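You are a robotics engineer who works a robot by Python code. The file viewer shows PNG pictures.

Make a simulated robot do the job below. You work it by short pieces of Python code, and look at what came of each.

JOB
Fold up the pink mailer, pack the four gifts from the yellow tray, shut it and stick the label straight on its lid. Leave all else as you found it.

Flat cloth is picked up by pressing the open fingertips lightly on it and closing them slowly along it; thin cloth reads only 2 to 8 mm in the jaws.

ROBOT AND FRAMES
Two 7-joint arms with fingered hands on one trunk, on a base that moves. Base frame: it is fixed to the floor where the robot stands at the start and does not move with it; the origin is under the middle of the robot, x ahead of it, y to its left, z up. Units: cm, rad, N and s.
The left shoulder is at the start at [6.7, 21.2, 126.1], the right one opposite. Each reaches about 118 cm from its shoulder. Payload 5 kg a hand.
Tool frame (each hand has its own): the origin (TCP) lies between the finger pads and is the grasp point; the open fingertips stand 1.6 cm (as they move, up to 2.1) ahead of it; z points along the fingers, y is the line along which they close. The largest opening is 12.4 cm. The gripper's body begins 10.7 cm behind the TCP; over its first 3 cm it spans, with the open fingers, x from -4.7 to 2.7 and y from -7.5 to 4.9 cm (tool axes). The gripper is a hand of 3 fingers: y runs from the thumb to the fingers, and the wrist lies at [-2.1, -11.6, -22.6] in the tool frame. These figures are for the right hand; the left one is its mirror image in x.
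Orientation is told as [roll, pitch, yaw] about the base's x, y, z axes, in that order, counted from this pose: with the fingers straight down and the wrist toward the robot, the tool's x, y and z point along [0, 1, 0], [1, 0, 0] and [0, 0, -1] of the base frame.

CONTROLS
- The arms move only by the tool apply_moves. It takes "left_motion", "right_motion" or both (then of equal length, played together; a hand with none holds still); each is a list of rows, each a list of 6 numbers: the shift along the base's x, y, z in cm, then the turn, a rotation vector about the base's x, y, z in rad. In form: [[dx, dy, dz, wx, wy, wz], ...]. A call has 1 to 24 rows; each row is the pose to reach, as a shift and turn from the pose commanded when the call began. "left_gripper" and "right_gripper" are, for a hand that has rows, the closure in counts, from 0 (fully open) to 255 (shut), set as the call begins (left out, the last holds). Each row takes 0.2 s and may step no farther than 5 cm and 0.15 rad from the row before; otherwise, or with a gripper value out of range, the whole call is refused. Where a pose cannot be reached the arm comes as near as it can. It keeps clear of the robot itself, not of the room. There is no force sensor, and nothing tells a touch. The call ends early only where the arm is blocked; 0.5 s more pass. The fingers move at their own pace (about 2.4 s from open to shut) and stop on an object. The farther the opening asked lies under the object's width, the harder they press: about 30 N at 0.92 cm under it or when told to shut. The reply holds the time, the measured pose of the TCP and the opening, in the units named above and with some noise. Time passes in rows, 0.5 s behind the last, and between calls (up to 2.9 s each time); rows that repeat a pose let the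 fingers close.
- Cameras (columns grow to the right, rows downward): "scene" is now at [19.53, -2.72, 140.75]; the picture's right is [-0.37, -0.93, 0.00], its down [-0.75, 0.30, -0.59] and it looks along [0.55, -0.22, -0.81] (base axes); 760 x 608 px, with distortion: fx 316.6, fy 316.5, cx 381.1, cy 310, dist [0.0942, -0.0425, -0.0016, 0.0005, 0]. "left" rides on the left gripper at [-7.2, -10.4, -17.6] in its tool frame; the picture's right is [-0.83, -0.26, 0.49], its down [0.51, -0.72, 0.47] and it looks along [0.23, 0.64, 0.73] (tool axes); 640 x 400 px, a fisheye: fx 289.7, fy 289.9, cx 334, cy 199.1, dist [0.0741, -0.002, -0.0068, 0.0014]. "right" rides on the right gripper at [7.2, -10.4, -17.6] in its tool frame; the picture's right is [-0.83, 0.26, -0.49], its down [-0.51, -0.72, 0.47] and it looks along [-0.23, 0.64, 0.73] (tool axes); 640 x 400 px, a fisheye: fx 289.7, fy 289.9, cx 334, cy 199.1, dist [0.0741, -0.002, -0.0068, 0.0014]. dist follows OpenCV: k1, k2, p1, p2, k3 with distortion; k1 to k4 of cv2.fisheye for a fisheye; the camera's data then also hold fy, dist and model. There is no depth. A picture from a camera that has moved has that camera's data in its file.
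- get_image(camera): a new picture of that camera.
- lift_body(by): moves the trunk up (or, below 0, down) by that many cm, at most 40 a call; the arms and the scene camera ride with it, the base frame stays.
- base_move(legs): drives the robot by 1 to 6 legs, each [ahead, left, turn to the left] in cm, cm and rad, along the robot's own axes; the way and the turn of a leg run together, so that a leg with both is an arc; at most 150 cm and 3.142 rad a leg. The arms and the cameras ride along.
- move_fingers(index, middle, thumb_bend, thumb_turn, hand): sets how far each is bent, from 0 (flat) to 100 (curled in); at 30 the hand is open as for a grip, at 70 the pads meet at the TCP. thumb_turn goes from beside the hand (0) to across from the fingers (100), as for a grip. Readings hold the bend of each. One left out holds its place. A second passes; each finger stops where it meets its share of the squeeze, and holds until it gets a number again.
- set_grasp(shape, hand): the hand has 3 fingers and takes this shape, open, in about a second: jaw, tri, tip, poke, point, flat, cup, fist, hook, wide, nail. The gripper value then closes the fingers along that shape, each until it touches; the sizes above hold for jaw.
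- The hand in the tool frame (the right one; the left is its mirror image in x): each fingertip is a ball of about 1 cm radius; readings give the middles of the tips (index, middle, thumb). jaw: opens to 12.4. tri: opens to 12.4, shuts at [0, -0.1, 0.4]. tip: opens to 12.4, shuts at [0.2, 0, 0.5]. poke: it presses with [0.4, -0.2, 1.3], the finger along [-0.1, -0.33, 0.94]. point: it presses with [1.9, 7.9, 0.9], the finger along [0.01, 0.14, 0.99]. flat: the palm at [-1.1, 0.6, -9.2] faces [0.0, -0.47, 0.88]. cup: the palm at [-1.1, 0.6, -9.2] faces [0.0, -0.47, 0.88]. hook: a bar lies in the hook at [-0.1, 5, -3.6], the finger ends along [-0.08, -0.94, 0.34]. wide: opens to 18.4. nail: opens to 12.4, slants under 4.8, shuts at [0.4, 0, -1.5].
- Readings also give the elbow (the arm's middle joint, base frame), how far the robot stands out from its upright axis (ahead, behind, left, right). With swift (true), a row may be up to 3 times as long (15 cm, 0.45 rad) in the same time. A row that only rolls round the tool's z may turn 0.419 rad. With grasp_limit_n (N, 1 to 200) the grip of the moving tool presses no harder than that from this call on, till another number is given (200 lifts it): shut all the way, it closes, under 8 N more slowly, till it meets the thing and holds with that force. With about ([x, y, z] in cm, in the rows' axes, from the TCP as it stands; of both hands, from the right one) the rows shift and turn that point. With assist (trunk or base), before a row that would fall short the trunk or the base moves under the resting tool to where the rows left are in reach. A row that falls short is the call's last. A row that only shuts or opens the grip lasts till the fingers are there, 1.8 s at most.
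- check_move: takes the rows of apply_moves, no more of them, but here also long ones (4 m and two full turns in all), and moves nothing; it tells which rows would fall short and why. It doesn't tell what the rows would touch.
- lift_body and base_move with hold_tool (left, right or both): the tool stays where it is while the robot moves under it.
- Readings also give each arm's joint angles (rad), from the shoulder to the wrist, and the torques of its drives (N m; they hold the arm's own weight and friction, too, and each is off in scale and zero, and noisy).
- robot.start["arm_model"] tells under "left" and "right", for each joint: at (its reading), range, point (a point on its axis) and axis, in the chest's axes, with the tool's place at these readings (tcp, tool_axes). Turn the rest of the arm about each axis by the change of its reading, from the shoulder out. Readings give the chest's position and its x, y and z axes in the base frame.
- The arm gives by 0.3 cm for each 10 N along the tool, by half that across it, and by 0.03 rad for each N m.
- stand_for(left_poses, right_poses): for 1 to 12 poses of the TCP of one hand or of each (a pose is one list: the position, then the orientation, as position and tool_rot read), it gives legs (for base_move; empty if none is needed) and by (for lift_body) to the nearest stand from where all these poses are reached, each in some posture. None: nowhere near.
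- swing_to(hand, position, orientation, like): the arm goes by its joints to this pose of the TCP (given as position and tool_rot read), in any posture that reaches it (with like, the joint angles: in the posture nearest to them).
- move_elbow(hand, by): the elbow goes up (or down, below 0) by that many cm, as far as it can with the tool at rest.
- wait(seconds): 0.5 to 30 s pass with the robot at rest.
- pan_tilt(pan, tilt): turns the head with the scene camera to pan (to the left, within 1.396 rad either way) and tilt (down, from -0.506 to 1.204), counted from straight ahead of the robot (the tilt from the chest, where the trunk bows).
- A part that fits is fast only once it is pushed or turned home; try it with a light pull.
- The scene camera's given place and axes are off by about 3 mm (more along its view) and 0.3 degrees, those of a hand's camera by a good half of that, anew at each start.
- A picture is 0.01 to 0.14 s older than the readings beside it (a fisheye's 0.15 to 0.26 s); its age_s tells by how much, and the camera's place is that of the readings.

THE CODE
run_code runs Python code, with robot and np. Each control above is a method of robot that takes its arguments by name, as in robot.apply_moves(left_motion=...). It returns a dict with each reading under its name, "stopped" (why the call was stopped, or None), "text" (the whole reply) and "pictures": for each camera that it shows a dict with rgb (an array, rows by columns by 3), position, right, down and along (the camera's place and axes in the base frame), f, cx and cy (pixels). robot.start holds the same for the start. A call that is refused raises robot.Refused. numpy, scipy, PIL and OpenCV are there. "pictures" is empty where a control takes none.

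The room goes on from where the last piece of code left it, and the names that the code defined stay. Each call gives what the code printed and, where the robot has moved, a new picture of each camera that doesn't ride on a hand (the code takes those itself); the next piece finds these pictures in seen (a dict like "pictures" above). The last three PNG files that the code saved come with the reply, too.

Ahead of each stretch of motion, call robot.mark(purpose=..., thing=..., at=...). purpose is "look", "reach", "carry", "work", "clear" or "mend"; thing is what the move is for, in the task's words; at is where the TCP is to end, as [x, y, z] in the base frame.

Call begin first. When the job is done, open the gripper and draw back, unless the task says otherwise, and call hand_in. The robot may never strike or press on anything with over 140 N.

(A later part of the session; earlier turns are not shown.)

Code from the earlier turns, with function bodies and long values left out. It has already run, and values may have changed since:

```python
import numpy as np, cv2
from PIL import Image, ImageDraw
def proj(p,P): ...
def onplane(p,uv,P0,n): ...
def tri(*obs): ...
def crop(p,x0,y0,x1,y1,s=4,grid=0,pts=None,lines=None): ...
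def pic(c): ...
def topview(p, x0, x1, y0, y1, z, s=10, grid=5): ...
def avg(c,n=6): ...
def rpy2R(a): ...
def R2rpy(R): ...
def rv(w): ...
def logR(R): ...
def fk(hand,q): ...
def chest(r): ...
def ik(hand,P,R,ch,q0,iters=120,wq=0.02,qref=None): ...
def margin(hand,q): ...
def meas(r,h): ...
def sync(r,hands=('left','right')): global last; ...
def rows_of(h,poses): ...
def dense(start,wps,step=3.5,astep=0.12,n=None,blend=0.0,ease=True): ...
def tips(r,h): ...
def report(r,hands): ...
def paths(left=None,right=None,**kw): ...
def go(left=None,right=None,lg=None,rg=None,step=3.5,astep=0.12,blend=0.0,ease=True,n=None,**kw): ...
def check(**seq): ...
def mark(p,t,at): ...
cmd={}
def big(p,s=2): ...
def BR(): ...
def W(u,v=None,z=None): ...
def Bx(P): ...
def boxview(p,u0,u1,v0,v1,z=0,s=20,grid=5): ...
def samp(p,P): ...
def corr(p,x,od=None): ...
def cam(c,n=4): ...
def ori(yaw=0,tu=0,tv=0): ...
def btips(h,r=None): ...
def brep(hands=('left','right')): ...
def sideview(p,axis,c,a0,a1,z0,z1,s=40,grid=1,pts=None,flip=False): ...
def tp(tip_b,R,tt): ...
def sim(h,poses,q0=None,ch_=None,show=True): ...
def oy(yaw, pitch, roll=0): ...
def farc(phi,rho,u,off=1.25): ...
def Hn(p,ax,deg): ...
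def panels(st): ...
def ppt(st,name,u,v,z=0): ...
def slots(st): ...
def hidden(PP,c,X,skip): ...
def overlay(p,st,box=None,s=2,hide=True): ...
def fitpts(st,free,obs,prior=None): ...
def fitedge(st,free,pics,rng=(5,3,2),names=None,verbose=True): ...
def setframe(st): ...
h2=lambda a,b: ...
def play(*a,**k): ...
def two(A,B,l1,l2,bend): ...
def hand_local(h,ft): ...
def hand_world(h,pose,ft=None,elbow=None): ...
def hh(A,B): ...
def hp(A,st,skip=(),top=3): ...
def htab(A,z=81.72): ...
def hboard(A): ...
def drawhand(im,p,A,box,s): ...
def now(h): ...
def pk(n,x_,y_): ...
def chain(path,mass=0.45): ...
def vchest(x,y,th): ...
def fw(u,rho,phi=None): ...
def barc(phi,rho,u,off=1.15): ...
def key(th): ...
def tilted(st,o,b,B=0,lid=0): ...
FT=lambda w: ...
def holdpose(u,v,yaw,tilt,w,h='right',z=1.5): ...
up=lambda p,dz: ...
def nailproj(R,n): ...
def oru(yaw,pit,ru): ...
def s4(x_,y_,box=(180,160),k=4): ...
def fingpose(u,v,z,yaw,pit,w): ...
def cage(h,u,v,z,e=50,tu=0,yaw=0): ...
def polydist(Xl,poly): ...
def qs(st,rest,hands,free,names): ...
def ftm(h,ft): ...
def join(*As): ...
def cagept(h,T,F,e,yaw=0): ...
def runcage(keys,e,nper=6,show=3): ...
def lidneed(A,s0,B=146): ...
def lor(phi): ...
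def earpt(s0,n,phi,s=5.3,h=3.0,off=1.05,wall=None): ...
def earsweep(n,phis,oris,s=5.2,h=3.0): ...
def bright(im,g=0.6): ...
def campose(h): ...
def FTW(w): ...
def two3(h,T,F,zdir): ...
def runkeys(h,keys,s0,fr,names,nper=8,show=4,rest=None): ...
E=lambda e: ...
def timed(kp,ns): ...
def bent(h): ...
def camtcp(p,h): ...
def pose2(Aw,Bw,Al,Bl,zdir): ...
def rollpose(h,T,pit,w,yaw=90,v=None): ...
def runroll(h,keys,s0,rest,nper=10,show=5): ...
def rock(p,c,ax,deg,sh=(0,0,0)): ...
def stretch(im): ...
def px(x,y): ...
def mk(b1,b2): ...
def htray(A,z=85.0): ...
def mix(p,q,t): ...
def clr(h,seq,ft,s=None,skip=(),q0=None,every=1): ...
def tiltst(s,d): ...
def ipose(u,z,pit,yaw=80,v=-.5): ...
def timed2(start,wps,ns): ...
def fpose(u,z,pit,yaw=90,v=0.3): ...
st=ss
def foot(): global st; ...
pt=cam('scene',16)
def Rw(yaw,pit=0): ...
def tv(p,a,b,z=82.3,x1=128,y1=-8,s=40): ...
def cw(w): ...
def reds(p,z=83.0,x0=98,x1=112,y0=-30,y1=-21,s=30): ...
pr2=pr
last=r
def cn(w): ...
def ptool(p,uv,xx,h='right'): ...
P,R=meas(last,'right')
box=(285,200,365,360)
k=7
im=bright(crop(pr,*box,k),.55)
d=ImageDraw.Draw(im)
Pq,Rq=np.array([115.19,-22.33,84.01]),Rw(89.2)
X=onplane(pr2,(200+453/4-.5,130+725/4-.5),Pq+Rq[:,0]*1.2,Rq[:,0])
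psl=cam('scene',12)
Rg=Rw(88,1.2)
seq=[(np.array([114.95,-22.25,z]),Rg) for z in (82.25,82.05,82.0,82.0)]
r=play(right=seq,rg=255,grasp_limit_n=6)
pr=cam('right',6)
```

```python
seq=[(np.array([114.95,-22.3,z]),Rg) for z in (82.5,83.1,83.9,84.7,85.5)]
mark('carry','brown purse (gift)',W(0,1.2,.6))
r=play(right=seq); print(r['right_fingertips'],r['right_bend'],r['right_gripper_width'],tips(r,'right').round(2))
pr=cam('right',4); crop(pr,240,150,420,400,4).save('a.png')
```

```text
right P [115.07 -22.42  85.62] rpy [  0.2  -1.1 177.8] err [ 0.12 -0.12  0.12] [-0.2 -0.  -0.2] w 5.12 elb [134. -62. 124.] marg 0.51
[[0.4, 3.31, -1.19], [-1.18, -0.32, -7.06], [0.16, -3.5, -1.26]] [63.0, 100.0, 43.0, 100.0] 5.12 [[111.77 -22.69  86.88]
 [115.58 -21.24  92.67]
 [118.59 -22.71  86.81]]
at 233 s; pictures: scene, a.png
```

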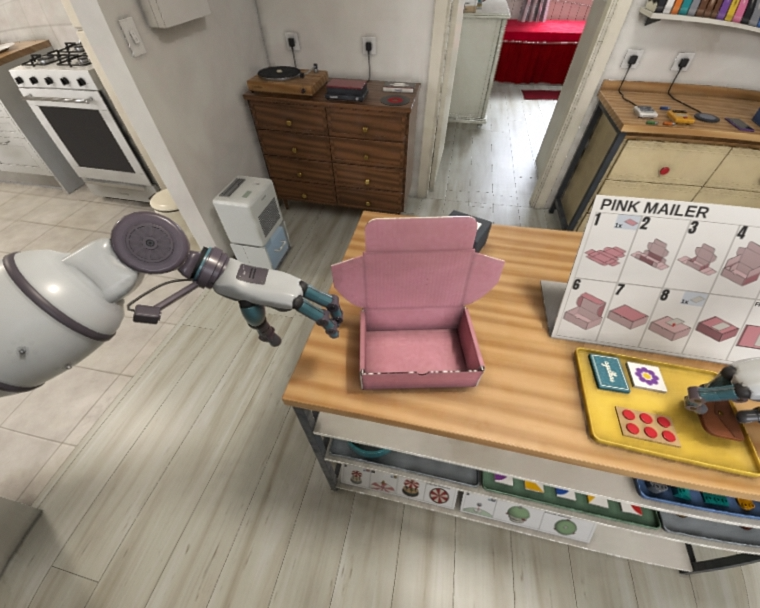

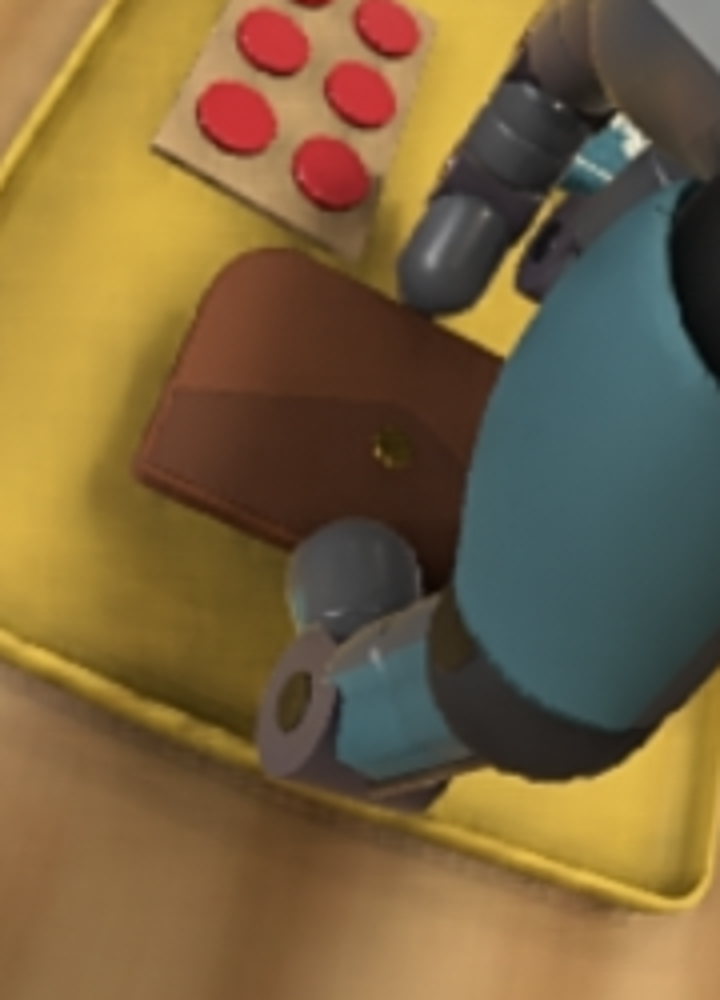

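```python
ps=cam('scene',8); st=fitedge(st,['x','y','a','F','B','lid'],[ps],rng=(3,2)); setframe(st)
def place_path(z,v=0.6,u=0.0,via=(106,-22,92.5)):
    Rp=Rw(90+st['a'],1.0); c0=cmd['right']; end=(W(u,v,z),Rp)
    a=dense(c0,[(np.array(via,float),mix(c0,end,.25)[1]),(W(u+7,v-.8,11.8),mix(c0,end,.95)[1]),(W(u,v-.2,10.2),Rp),(W(u,v,z+1.6),Rp)],step=4.0,blend=3.5)
    return a+[(W(u,v,z+.6),Rp),end]
seq=place_path(0.55)
q=clr('right',seq,last['right_fingertips'],every=2); print(len(seq))
r=check(right=seq)
```

```text
x=62.11(0.01) y=-19.02(0.02) a=13.20(0.08) F=83.67(0.47) B=84.46(0.36) lid=0.02(0.52) | n 565 med 0.3
0 [ 50.2 -15.1   4. ] ik 0.0 m 0.51 2 [(31.9, 'index', 'oR'), (32.0, 'index', 'brR')] tab (4.3, 'thumb') tray (1.0, 'thumb') brd (14.2, 'middle')
2 [ 45.9 -14.    7.4] ik 0.0 m 0.56 2 [(27.9, 'index', 'oR'), (28.0, 'index', 'brR')] tab (7.7, 'thumb') tray (4.4, 'thumb') brd (15.6, 'thumb')
4 [ 39.4 -12.   10.6] ik 0.0 m 0.56 3 [(22.2, 'index', 'brR'), (22.2, 'index', 'oR')] tab (10.9, 'thumb') tray (7.6, 'thumb') brd (16.7, 'thumb')
6 [32.  -9.3 10.9] ik 0.0 m 0.5 3 [(15.1, 'index', 'brR'), (15.1, 'index', 'oR')] tab (11.2, 'thumb') tray (7.9, 'thumb') brd (15.9, 'thumb')
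8 [24.6 -6.6 11.2] ik 0.0 m 0.46 3 [(8.5, 'index', 'brR'), (8.5, 'index', 'oR')] tab (11.5, 'thumb') tray (9.2, 'thumb') brd (15.1, 'thumb')
10 [17.1 -3.9 11.4] ik 0.0 m 0.46 3 [(4.7, 'index', 'brR'), (4.7, 'index', 'oR')] tab (11.7, 'thumb') tray (13.3, 'thumb') brd (15.6, 'thumb')
12 [ 9.7 -1.2 11.7] ik 0.0 m 0.49 3 [(4.5, 'thumb', 'brR'), (4.5, 'thumb', 'oR')] tab (12.0, 'thumb') tray (19.7, 'thumb') brd (17.7, 'wrist')
14 [ 2.3  0.2 10.5] ik 0.0 m 0.52 3 [(4.0, 'flange', 'tuck'), (4.6, 'wrist', 'tuck')] tab (10.8, 'thumb') tray (26.0, 'thumb') brd (21.1, 'wrist')
16 [0.  0.5 4.9] ik 0.0 m 0.56 2 [(1.8, 'wrist', 'tuck'), (3.1, 'flange', 'lid')] tab (5.2, 'thumb') tray (24.3, 'arm') brd (19.1, 'arm')
18 [-0.   0.6  2.2] ik 0.0 m 0.55 2 [(1.4, 'wrist', 'tuck'), (1.7, 'wrist', 'lid')] tab (2.4, 'thumb') tray (22.2, 'arm') brd (17.9, 'arm')
20 [0.  0.6 0.5] ik 0.0 m 0.55 2 [(0.6, 'thumb', 'base'), (0.8, 'index', 'base')] tab (0.8, 'thumb') tray (21.0, 'arm') brd (17.2, 'arm')
21
every row is in reach
right fingertips at the last pose, as now bent (base frame): [[58.8, -19.5, 83.8], [62.1, -17.2, 89.7], [65.4, -17.9, 83.8]]
at 233 s; pictures: scene
```

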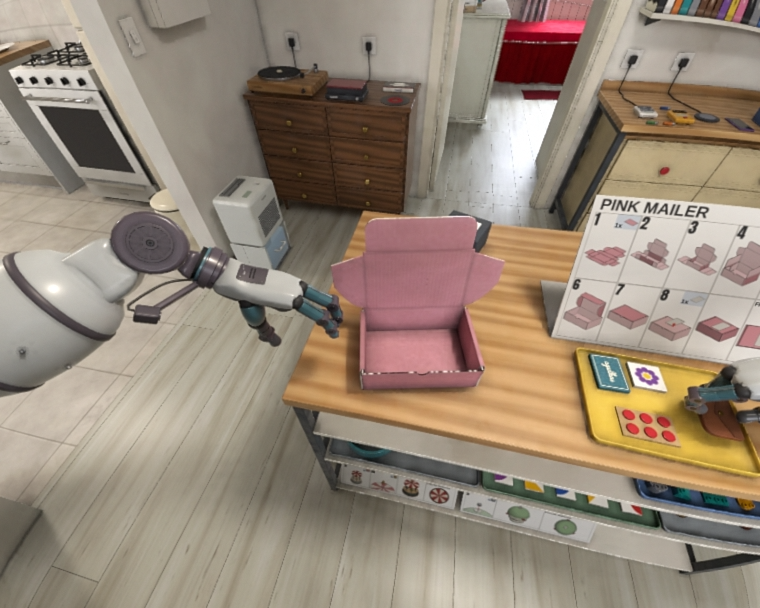

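```python
mark('carry','brown purse (gift)',seq[-1][0])
r=play(right=seq); print(r['right_fingertips'],r['right_gripper_width'],tips(r,'right').round(2),r['right_joint torques'])
ps=cam('scene',4); pr=cam('right',4); crop(pr,200,130,440,400,4).save('a.png'); crop(ps,320,260,560,420,5).save('b.png')
```

```text
right P [ 61.8  -18.39  82.74] rpy [   0.2   -1.1 -166.9] err [-0.18  0.05  0.27] [-0.2  0.1 -0.1] w 5.12 elb [111. -26. 125.] marg 0.51
[[0.4, 3.31, -1.19], [-1.18, -0.32, -7.06], [0.25, -3.49, -1.38]] 5.12 [[ 58.69 -19.52  84.  ]
 [ 61.98 -17.12  89.79]
 [ 65.28 -17.83  84.05]] [45.19, 0.03, 10.94, 0.82, 0.12, -0.12, -0.21]
at 237 s; pictures: scene, a.png, b.png
```

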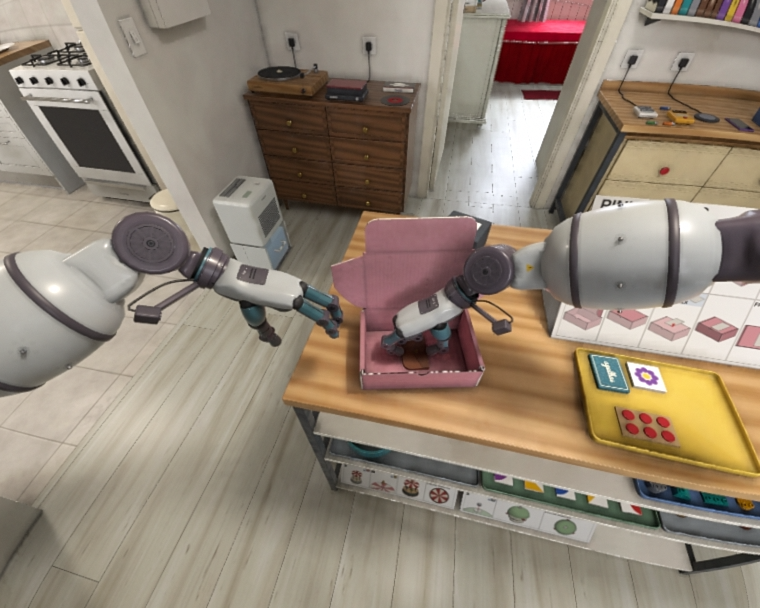

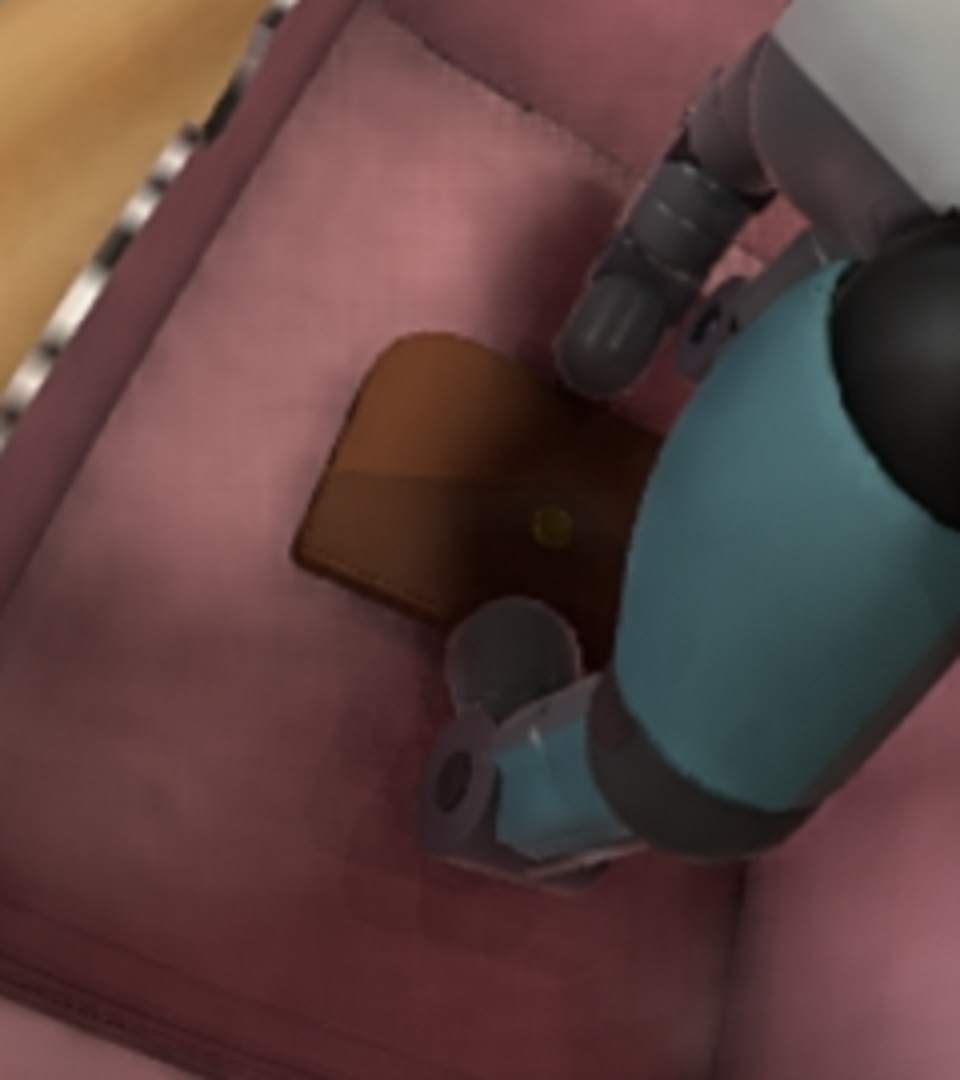

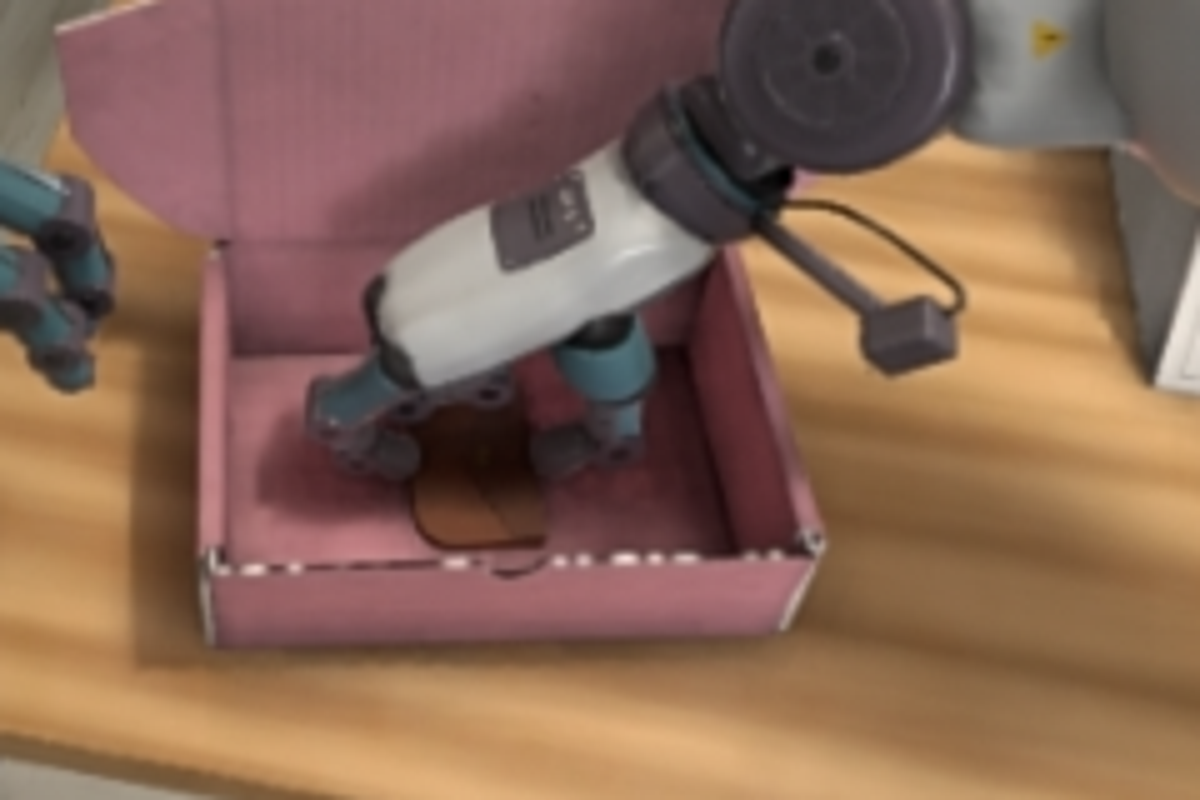

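```python
topview(pt,95,113,-22,-9,83.16,60,1).save('a.png'); topview(pt,95,113,-22,-9,83.45,60,1).save('b.png')
```

```text
at 237 s; pictures: a.png, b.png
```

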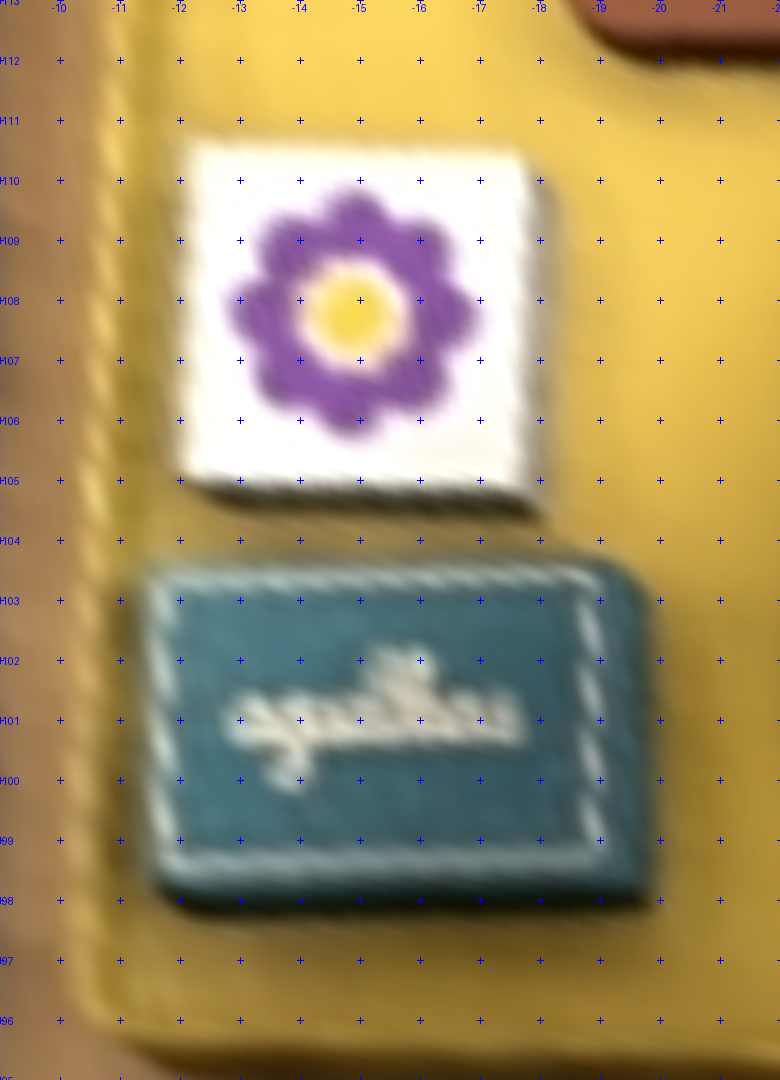

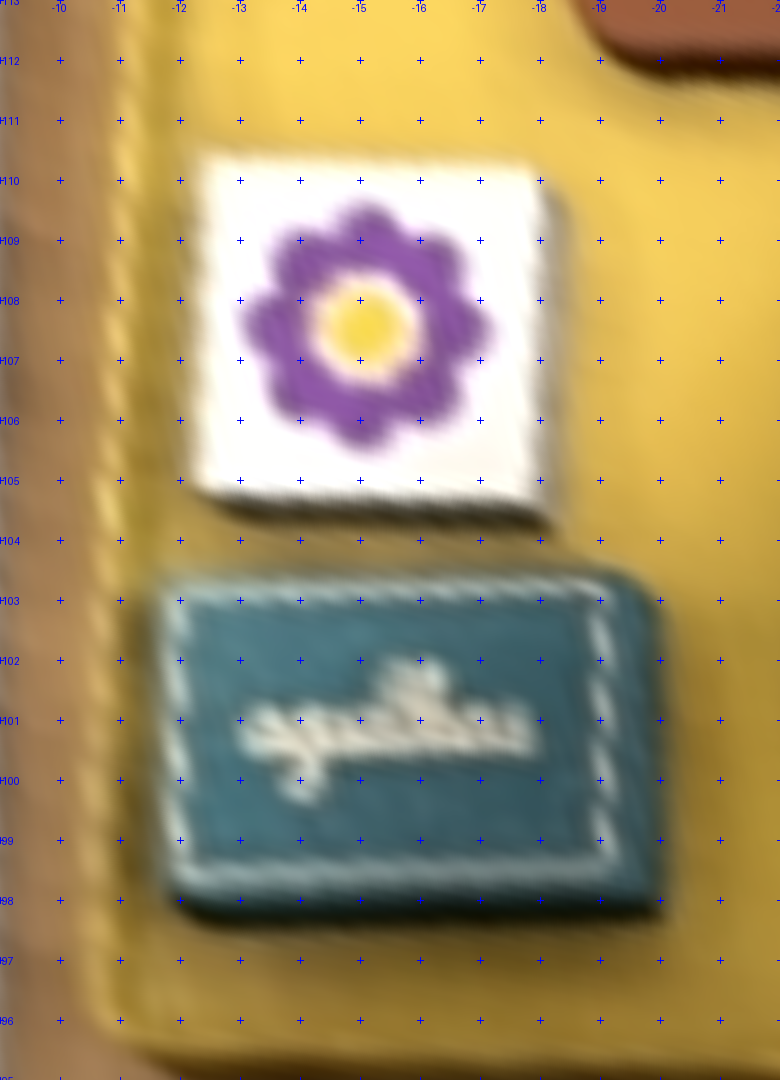

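```python
print(last['time'],Bx(cmd['right'][0]).round(2))
P0,Rp=cmd['right']
r=play(right=[(P0-[0,0,.4],Rp)]); print(tips(r,'right').round(2))
hov=(np.array([107.75,-14.9,85.6]),Rw(88.5,1.2))
def leave_path(hov,rise=(.6,1.6),n=None):
    P0,Rp=cmd['right']; b=Bx(P0); s=[(P0+[0,0,z],Rp) for z in rise]
    wp=[(W(b[0],b[1]-.3,10),Rp),(W(b[0]+7,b[1]-.8,11.5),Rp),(hov[0]+[-8,-1,6.5],mix((P0,Rp),hov,.9)[1]),hov]
    return s+dense(s[-1],wp,step=4.5,blend=3.5,n=n)
seq=leave_path(hov)
ftN=[[0.24,3.9,-0.7],[-1.26,-0.4,-6.5],[0.2,-3.95,-0.85]]
q=clr('right',seq,ftN,every=3)
```

```text
237.0 [0.   0.6  0.55]
right P [ 61.92 -18.52  82.49] rpy [   0.    -1.3 -166.9] err [-0.06 -0.08  0.42] [-0.1  0.3 -0.1] w 4.98 elb [110. -26. 125.] marg 0.5
[[ 58.8  -19.55  83.85]
 [ 62.06 -17.26  89.52]
 [ 65.41 -17.97  83.79]]
0 [0.  0.6 0.7] ik 0.0 m 0.5 2 [(0.4, 'thumb', 'base'), (0.5, 'index', 'base')] tab (0.6, 'thumb') tray (21.6, 'arm') brd (17.4, 'arm')
3 [0.  0.5 5.7] ik 0.0 m 0.52 2 [(2.0, 'wrist', 'tuck'), (3.2, 'flange', 'tuck')] tab (5.6, 'thumb') tray (25.4, 'arm') brd (19.6, 'arm')
6 [ 8.8 -0.5 11.4] ik 0.0 m 0.51 3 [(3.7, 'thumb', 'brR'), (3.7, 'thumb', 'oR')] tab (11.2, 'thumb') tray (20.2, 'thumb') brd (17.5, 'wrist')
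9 [21.9 -2.8 10.9] ik 0.0 m 0.52 3 [(6.0, 'index', 'brR'), (6.0, 'index', 'oR')] tab (10.7, 'thumb') tray (10.1, 'thumb') brd (12.5, 'thumb')
12 [34.9 -5.1 10.2] ik 0.0 m 0.54 2 [(16.6, 'index', 'dR'), (17.3, 'index', 'brR')] tab (10.1, 'thumb') tray (6.8, 'thumb') brd (11.5, 'thumb')
15 [44.6 -6.3  4.3] ik 0.0 m 0.5 2 [(25.1, 'index', 'dR'), (25.7, 'index', 'brR')] tab (4.2, 'thumb') tray (0.9, 'thumb') brd (7.8, 'index')
16 [45.4 -6.4  3.7] ik 0.0 m 0.49 2 [(25.8, 'index', 'dR'), (26.4, 'index', 'brR')] tab (3.5, 'thumb') tray (0.3, 'thumb') brd (7.4, 'index')
at 238 s; pictures: scene
```

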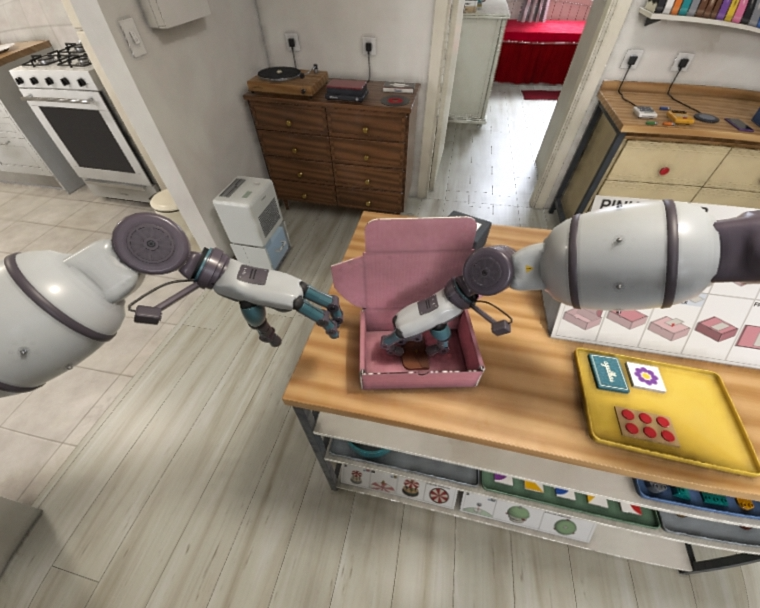

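```python
seq=leave_path(hov,rise=(.45,.8,1.8))
mark('reach','flower tile (gift)',hov[0])
r=play(right=seq,rg=cn(5.7),grasp_limit_n=200); print(r['right_fingertips'],r['right_gripper_width'],tips(r,'right').round(2))
ps=cam('scene',4); pr=cam('right',8); pr4=pr; crop(ps,320,260,760,480,3).save('a.png'); topview(pr,95,113,-22,-9,83.16,60,1).save('b.png')
```

```text
right P [107.71 -15.06  85.57] rpy [  0.   -1.4 178.5] err [-0.04 -0.16 -0.03] [ 0.   0.2 -0. ] w 5.69 elb [131. -53. 124.] marg 0.6
[[0.21, 3.74, -0.75], [-1.32, -0.42, -5.67], [0.18, -3.84, -0.94]] 5.69 [[103.98 -15.17  86.41]
 [108.3  -13.76  91.23]
 [111.57 -15.34  86.42]]
at 242 s; pictures: scene, a.png, b.png
```

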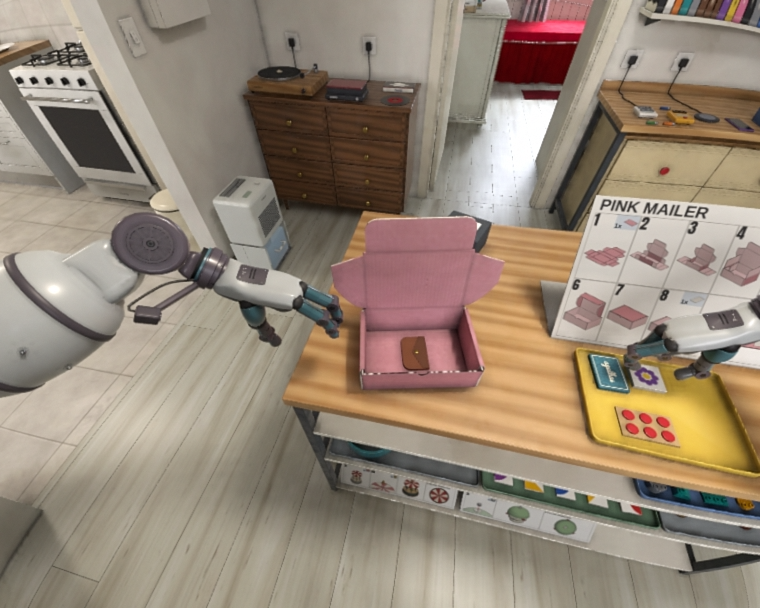

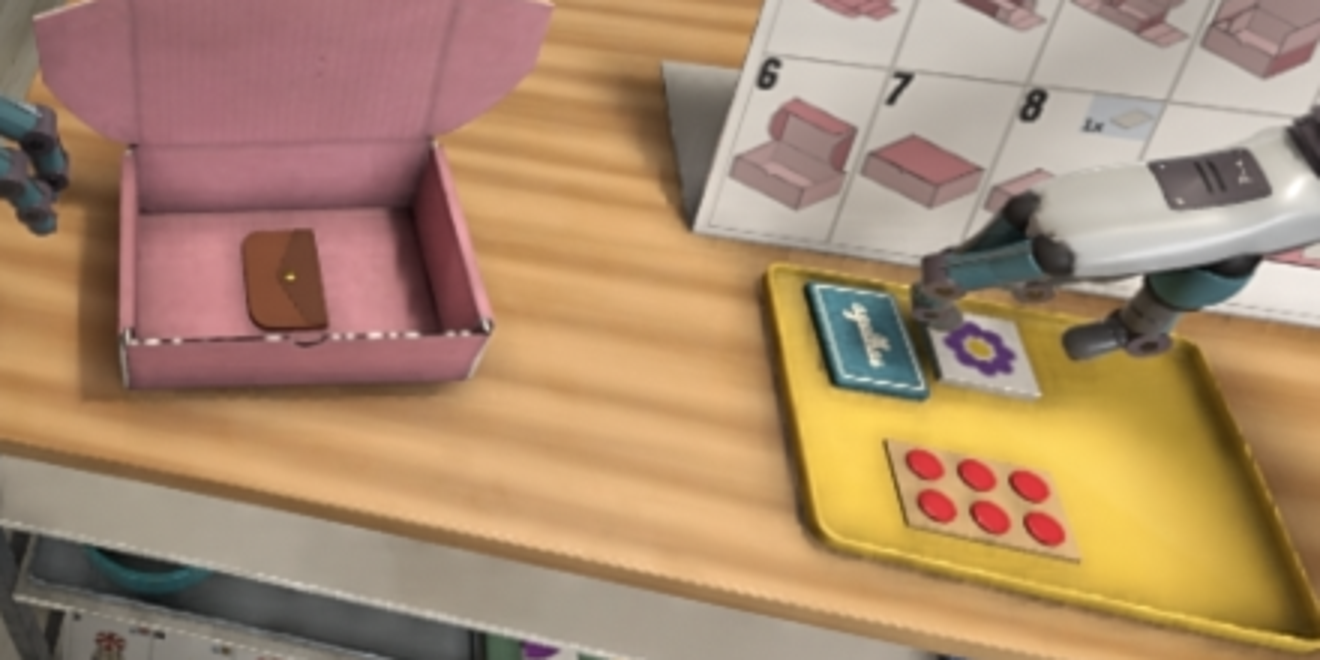

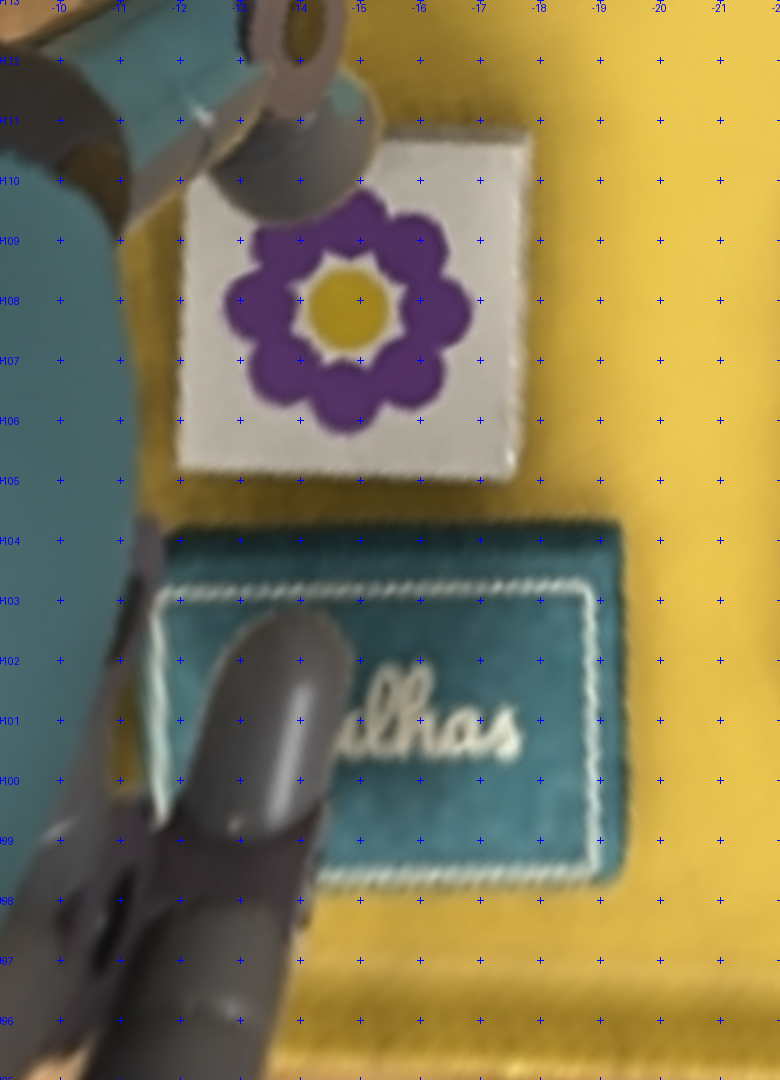

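```python
Rg=Rw(88.5,1.2)
seq=[(np.array([x,-14.65,z]),Rg) for x,z in ((108.1,84.4),(108.1,83.7),(108.12,83.4),(108.7,83.2),(109.3,83.0))]
mark('reach','flower tile (gift)',seq[-1][0])
r=play(right=seq); print(tips(r,'right').round(2))
pr=cam('right',4); topview(pr,95,113,-22,-9,83.16,50,1).save('a.png')
```

```text
right P [109.2  -14.59  83.3 ] rpy [ -0.1  -1.6 178.3] err [-0.1   0.06  0.3 ] [ 0.1  0.4 -0.2] w 5.72 elb [131. -52. 124.] marg 0.6
[[105.34 -14.52  84.17]
 [109.82 -13.29  88.96]
 [113.06 -14.89  84.13]]
at 243 s; pictures: scene, a.png
```

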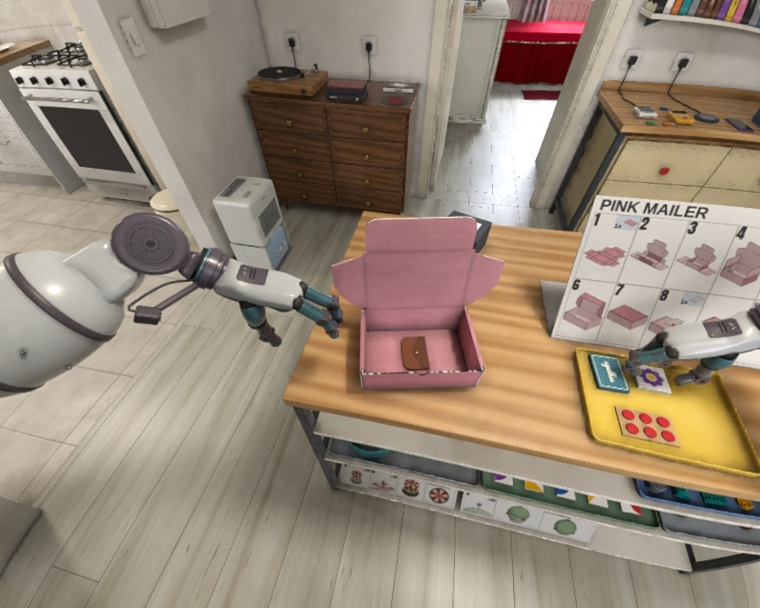

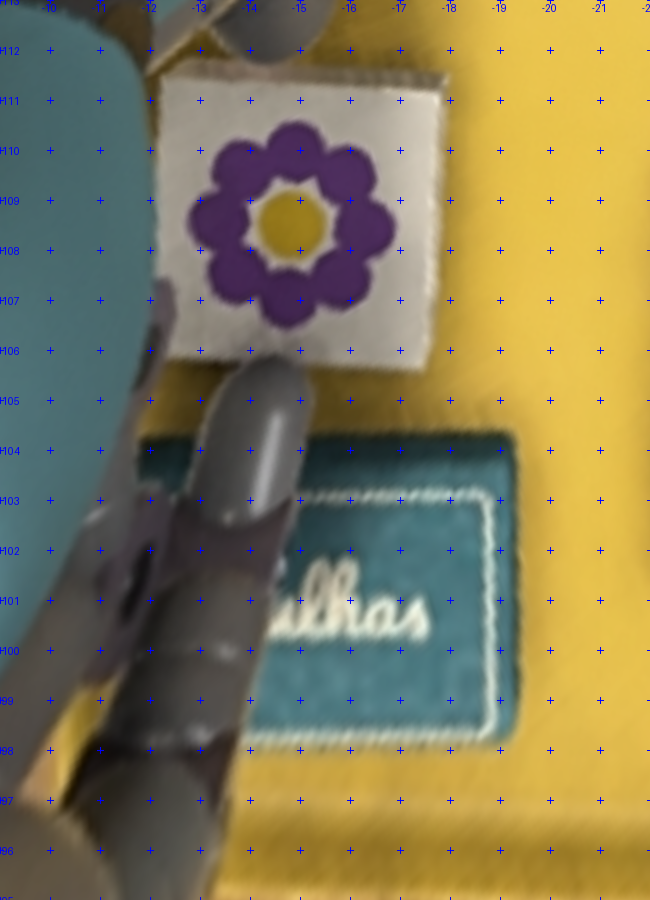

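```python
Rg=Rw(87,1.2)
seq=[(np.array([108.95,-14.8,z]),Rg) for z in (82.65,82.3,82.15,82.15)]
r=play(right=seq,rg=255,grasp_limit_n=6); print(r['right_fingertips'],r['right_gripper_width'],tips(r,'right').round(2))
pr=cam('right',4); topview(pr,100,115,-22,-9,83.16,50,1).save('a.png')
tt=tips(r,'right'); dist=np.linalg.norm(tt[0]-tt[2]); print(dist)
if 6.5<dist<7.15:
    mark('carry','flower tile (gift)',W(0,.6,1.3))
    r=play(right=[(np.array([108.95,-14.85,z]),Rg) for z in (82.6,83.2,84.0,84.8,85.6)]); print(r['right_fingertips'],r['right_gripper_width'])
    pr=cam('right',4); crop(pr,240,150,420,400,4).save('b.png')
```

```text
right P [108.81 -14.86  82.51] rpy [ -0.1  -1.4 176.8] err [-0.14 -0.06  0.36] [ 0.1  0.2 -0.2] w 4.97 elb [131. -52. 124.] marg 0.59
[[0.35, 3.39, -1.49], [-1.17, -0.43, -6.48], [0.19, -3.45, -1.34]] 4.97 [[105.44 -15.02  84.08]
 [109.47 -13.74  88.98]
 [112.28 -15.25  83.76]]
6.843515178619828
right P [108.75 -14.85  85.62] rpy [ -0.1  -1.4 176.8] err [-0.2   0.    0.02] [ 0.1  0.2 -0.2] w 4.98 elb [132. -53. 125.] marg 0.64
[[0.29, 3.32, -1.46], [-1.18, -0.24, -6.99], [0.19, -3.45, -1.34]] 4.98
at 246 s; pictures: scene, a.png, b.png
```

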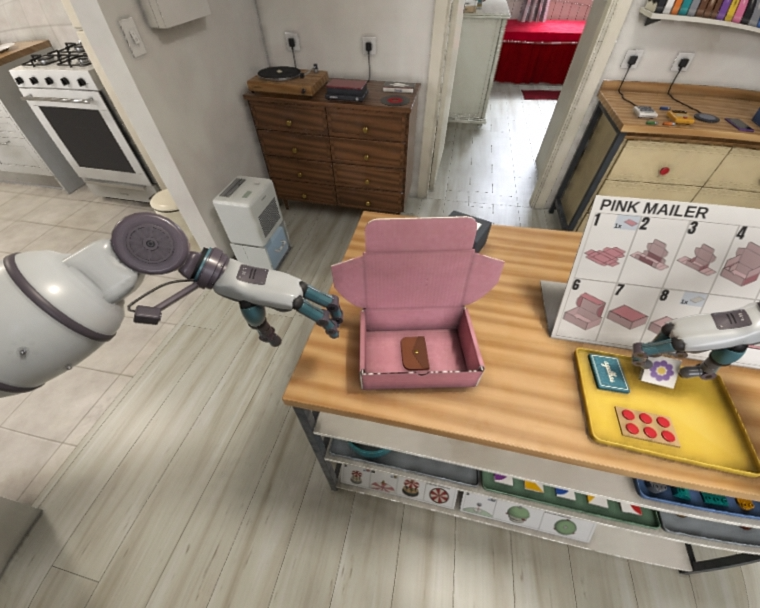

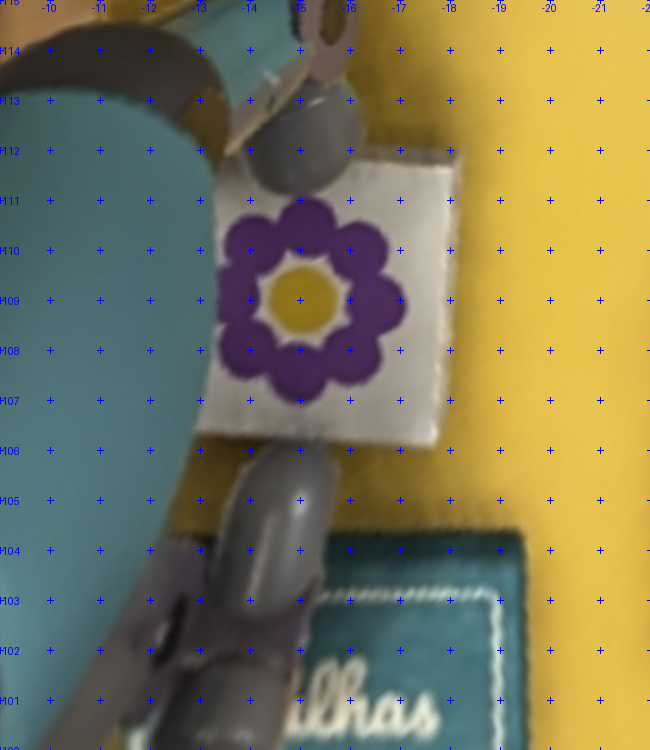

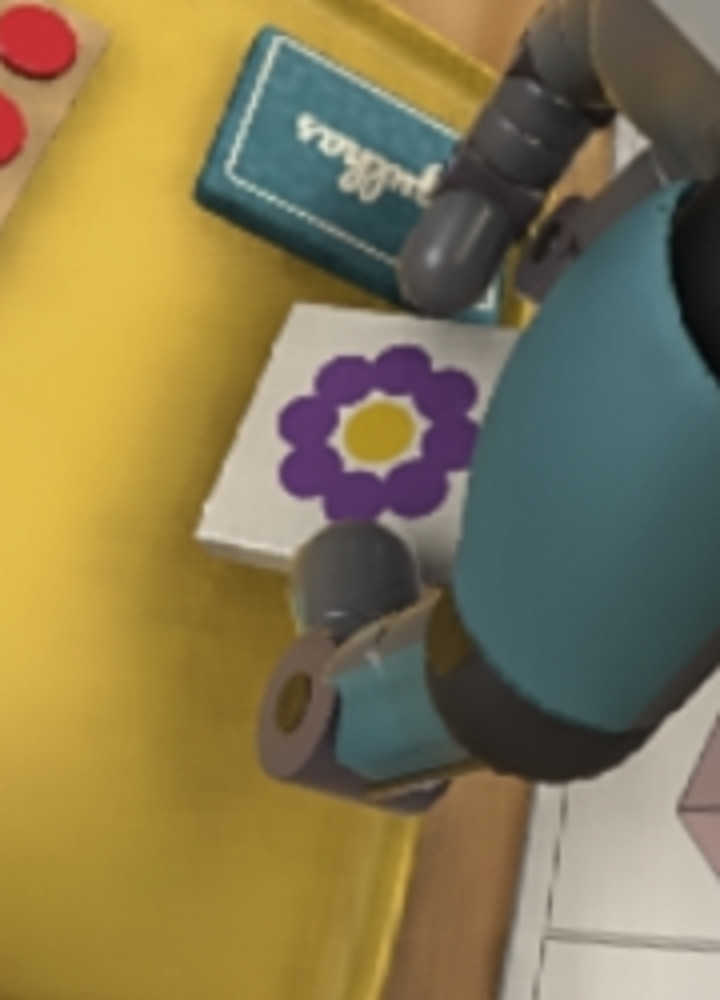

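```python
pr=cam('right',6); ps=cam('scene',8); crop(pr,270,200,390,320,8,10).save('a.png'); crop(ps,620,330,720,400,10,10).save('b.png'); print(last['time'])
```

```text
246.1
at 246 s; pictures: a.png, b.png
```

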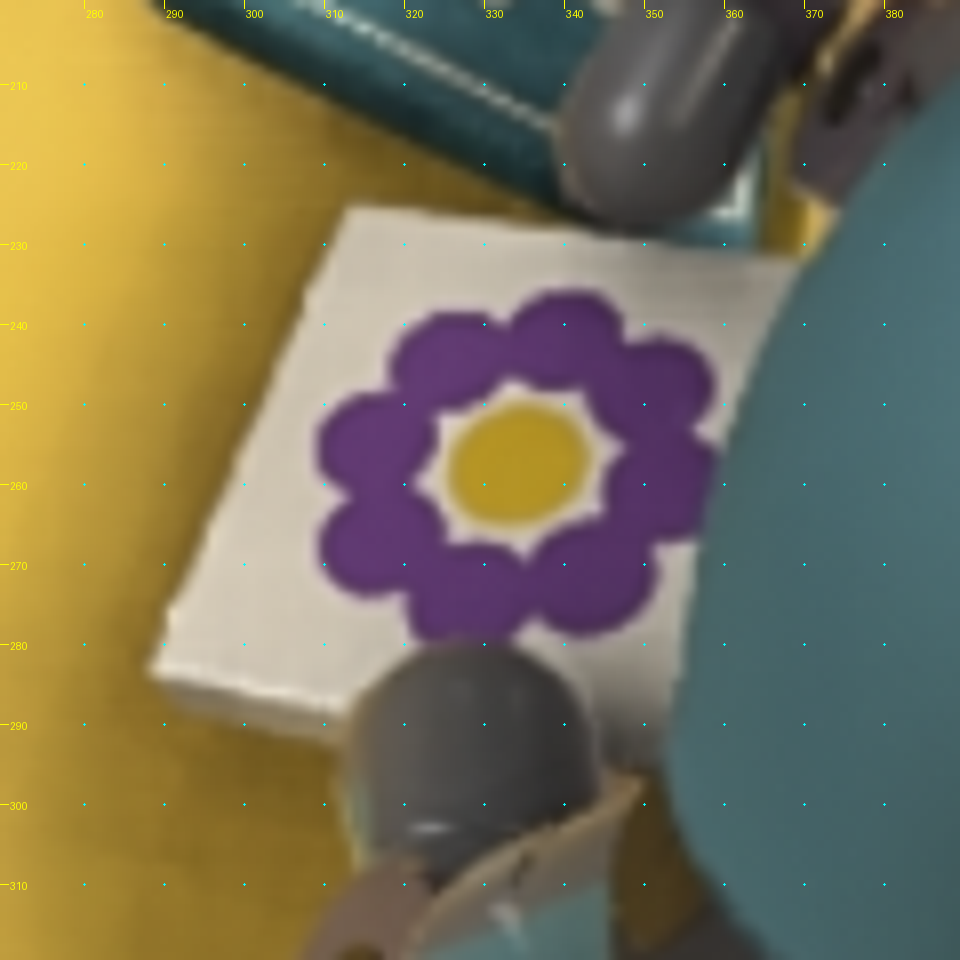

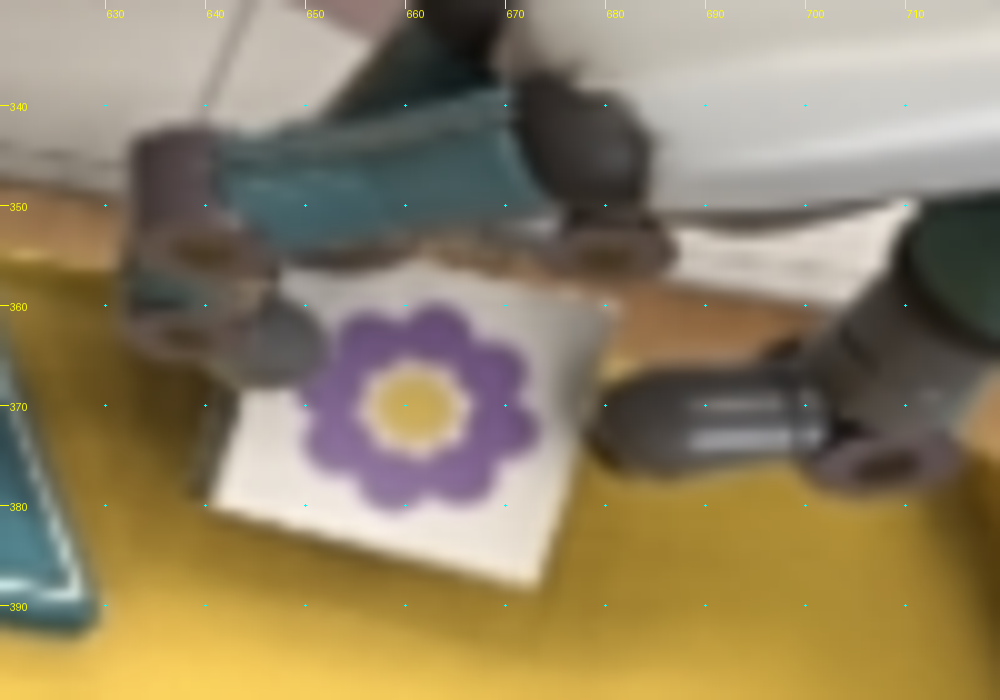

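```python
for nm,a,b in [('NL',(313,225),(640.7,380.3)),('NR',(288.4,283.5),(673.3,388.3)),('C',(334.2,257.6),(660.8,370.2))]:
    X,e=tri((pr,a),(ps,b)); print(nm,X.round(2),np.round(e,1))
print(tips(last,'right').round(2))
```

```text
NL [105.92 -16.64  83.88] [0.8 0.4]
NR [111.49 -17.04  83.62] [1.1 0.5]
C [108.93 -14.8   85.66] [0.5 0.2]
[[105.46 -14.96  87.16]
 [109.23 -13.7   92.6 ]
 [112.22 -15.24  86.87]]
at 246 s; pictures: none, as the robot has not moved
```

```python
def place_path(z,v=0.6,u=0.0,via=(106,-22,92.5),hi=0,slow=(1.6,.6)):
    Rp=Rw(90+st['a'],1.0); c0=cmd['right']; end=(W(u,v,z),Rp)
    a=dense(c0,[(np.array(via,float),mix(c0,end,.25)[1]),(W(u+7,v-.8,11.8+hi),mix(c0,end,.95)[1]),(W(u,v-.2,10.2+hi),Rp),(W(u,v,z+slow[0]),Rp)],step=4.0,blend=3.5)
    return a+[(W(u,v,z+s),Rp) for s in slow[1:]]+[end]
seq=place_path(1.15,v=.5,via=(101,-17,93),hi=1,slow=(3.2,2.2,1.3,.55))
q=clr('right',seq,last['right_fingertips'],every=4); print(len(seq))
mark('carry','flower tile (gift)',seq[-1][0])
r=play(right=seq); print(r['right_fingertips'],r['right_gripper_width'],tips(r,'right').round(2))
ps=cam('scene',4); pr=cam('right',4); bright(crop(pr,200,130,440,400,4)).save('a.png'); crop(ps,320,260,560,420,5).save('b.png')
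```

```text
0 [46.  -6.7  4.2] ik 0.0 m 0.64 2 [(26.2, 'index', 'dR'), (26.9, 'index', 'brR')] tab (4.6, 'thumb') tray (1.3, 'thumb') brd (8.0, 'middle')
4 [34.7 -6.2 11.3] ik 0.0 m 0.59 3 [(17.4, 'index', 'dR'), (17.7, 'index', 'brR')] tab (11.6, 'thumb') tray (8.4, 'thumb') brd (13.1, 'thumb')
8 [19.3 -2.9 12.1] ik 0.0 m 0.49 3 [(6.1, 'index', 'brR'), (6.1, 'index', 'oR')] tab (12.5, 'thumb') tray (12.7, 'thumb') brd (14.3, 'thumb')
12 [ 3.8 -0.  12.1] ik 0.0 m 0.5 3 [(4.9, 'flange', 'tuck'), (5.1, 'palm', 'tuck')] tab (12.4, 'thumb') tray (25.2, 'thumb') brd (20.7, 'wrist')
16 [0.  0.5 4.3] ik 0.0 m 0.57 3 [(1.8, 'wrist', 'tuck'), (2.8, 'wrist', 'lid')] tab (4.7, 'thumb') tray (23.0, 'arm') brd (18.6, 'arm')
20 [0.  0.5 1.2] ik 0.0 m 0.6 3 [(1.3, 'thumb', 'base'), (1.4, 'wrist', 'lid')] tab (1.5, 'thumb') tray (20.6, 'arm') brd (17.3, 'arm')
21
right P [ 61.81 -18.46  83.48] rpy [  -0.1   -1.3 -167. ] err [-0.19  0.07  0.41] [ 0.   0.3 -0.2] w 3.37 elb [112. -27. 123.] marg 0.59
[[0.37, 2.41, -1.52], [-1.3, -0.45, -5.69], [0.3, -2.83, -1.77]] 3.37 [[ 59.58 -19.36  85.05]
 [ 62.09 -17.07  89.16]
 [ 64.67 -18.11  85.18]]
at 251 s; pictures: scene, a.png, b.png
```

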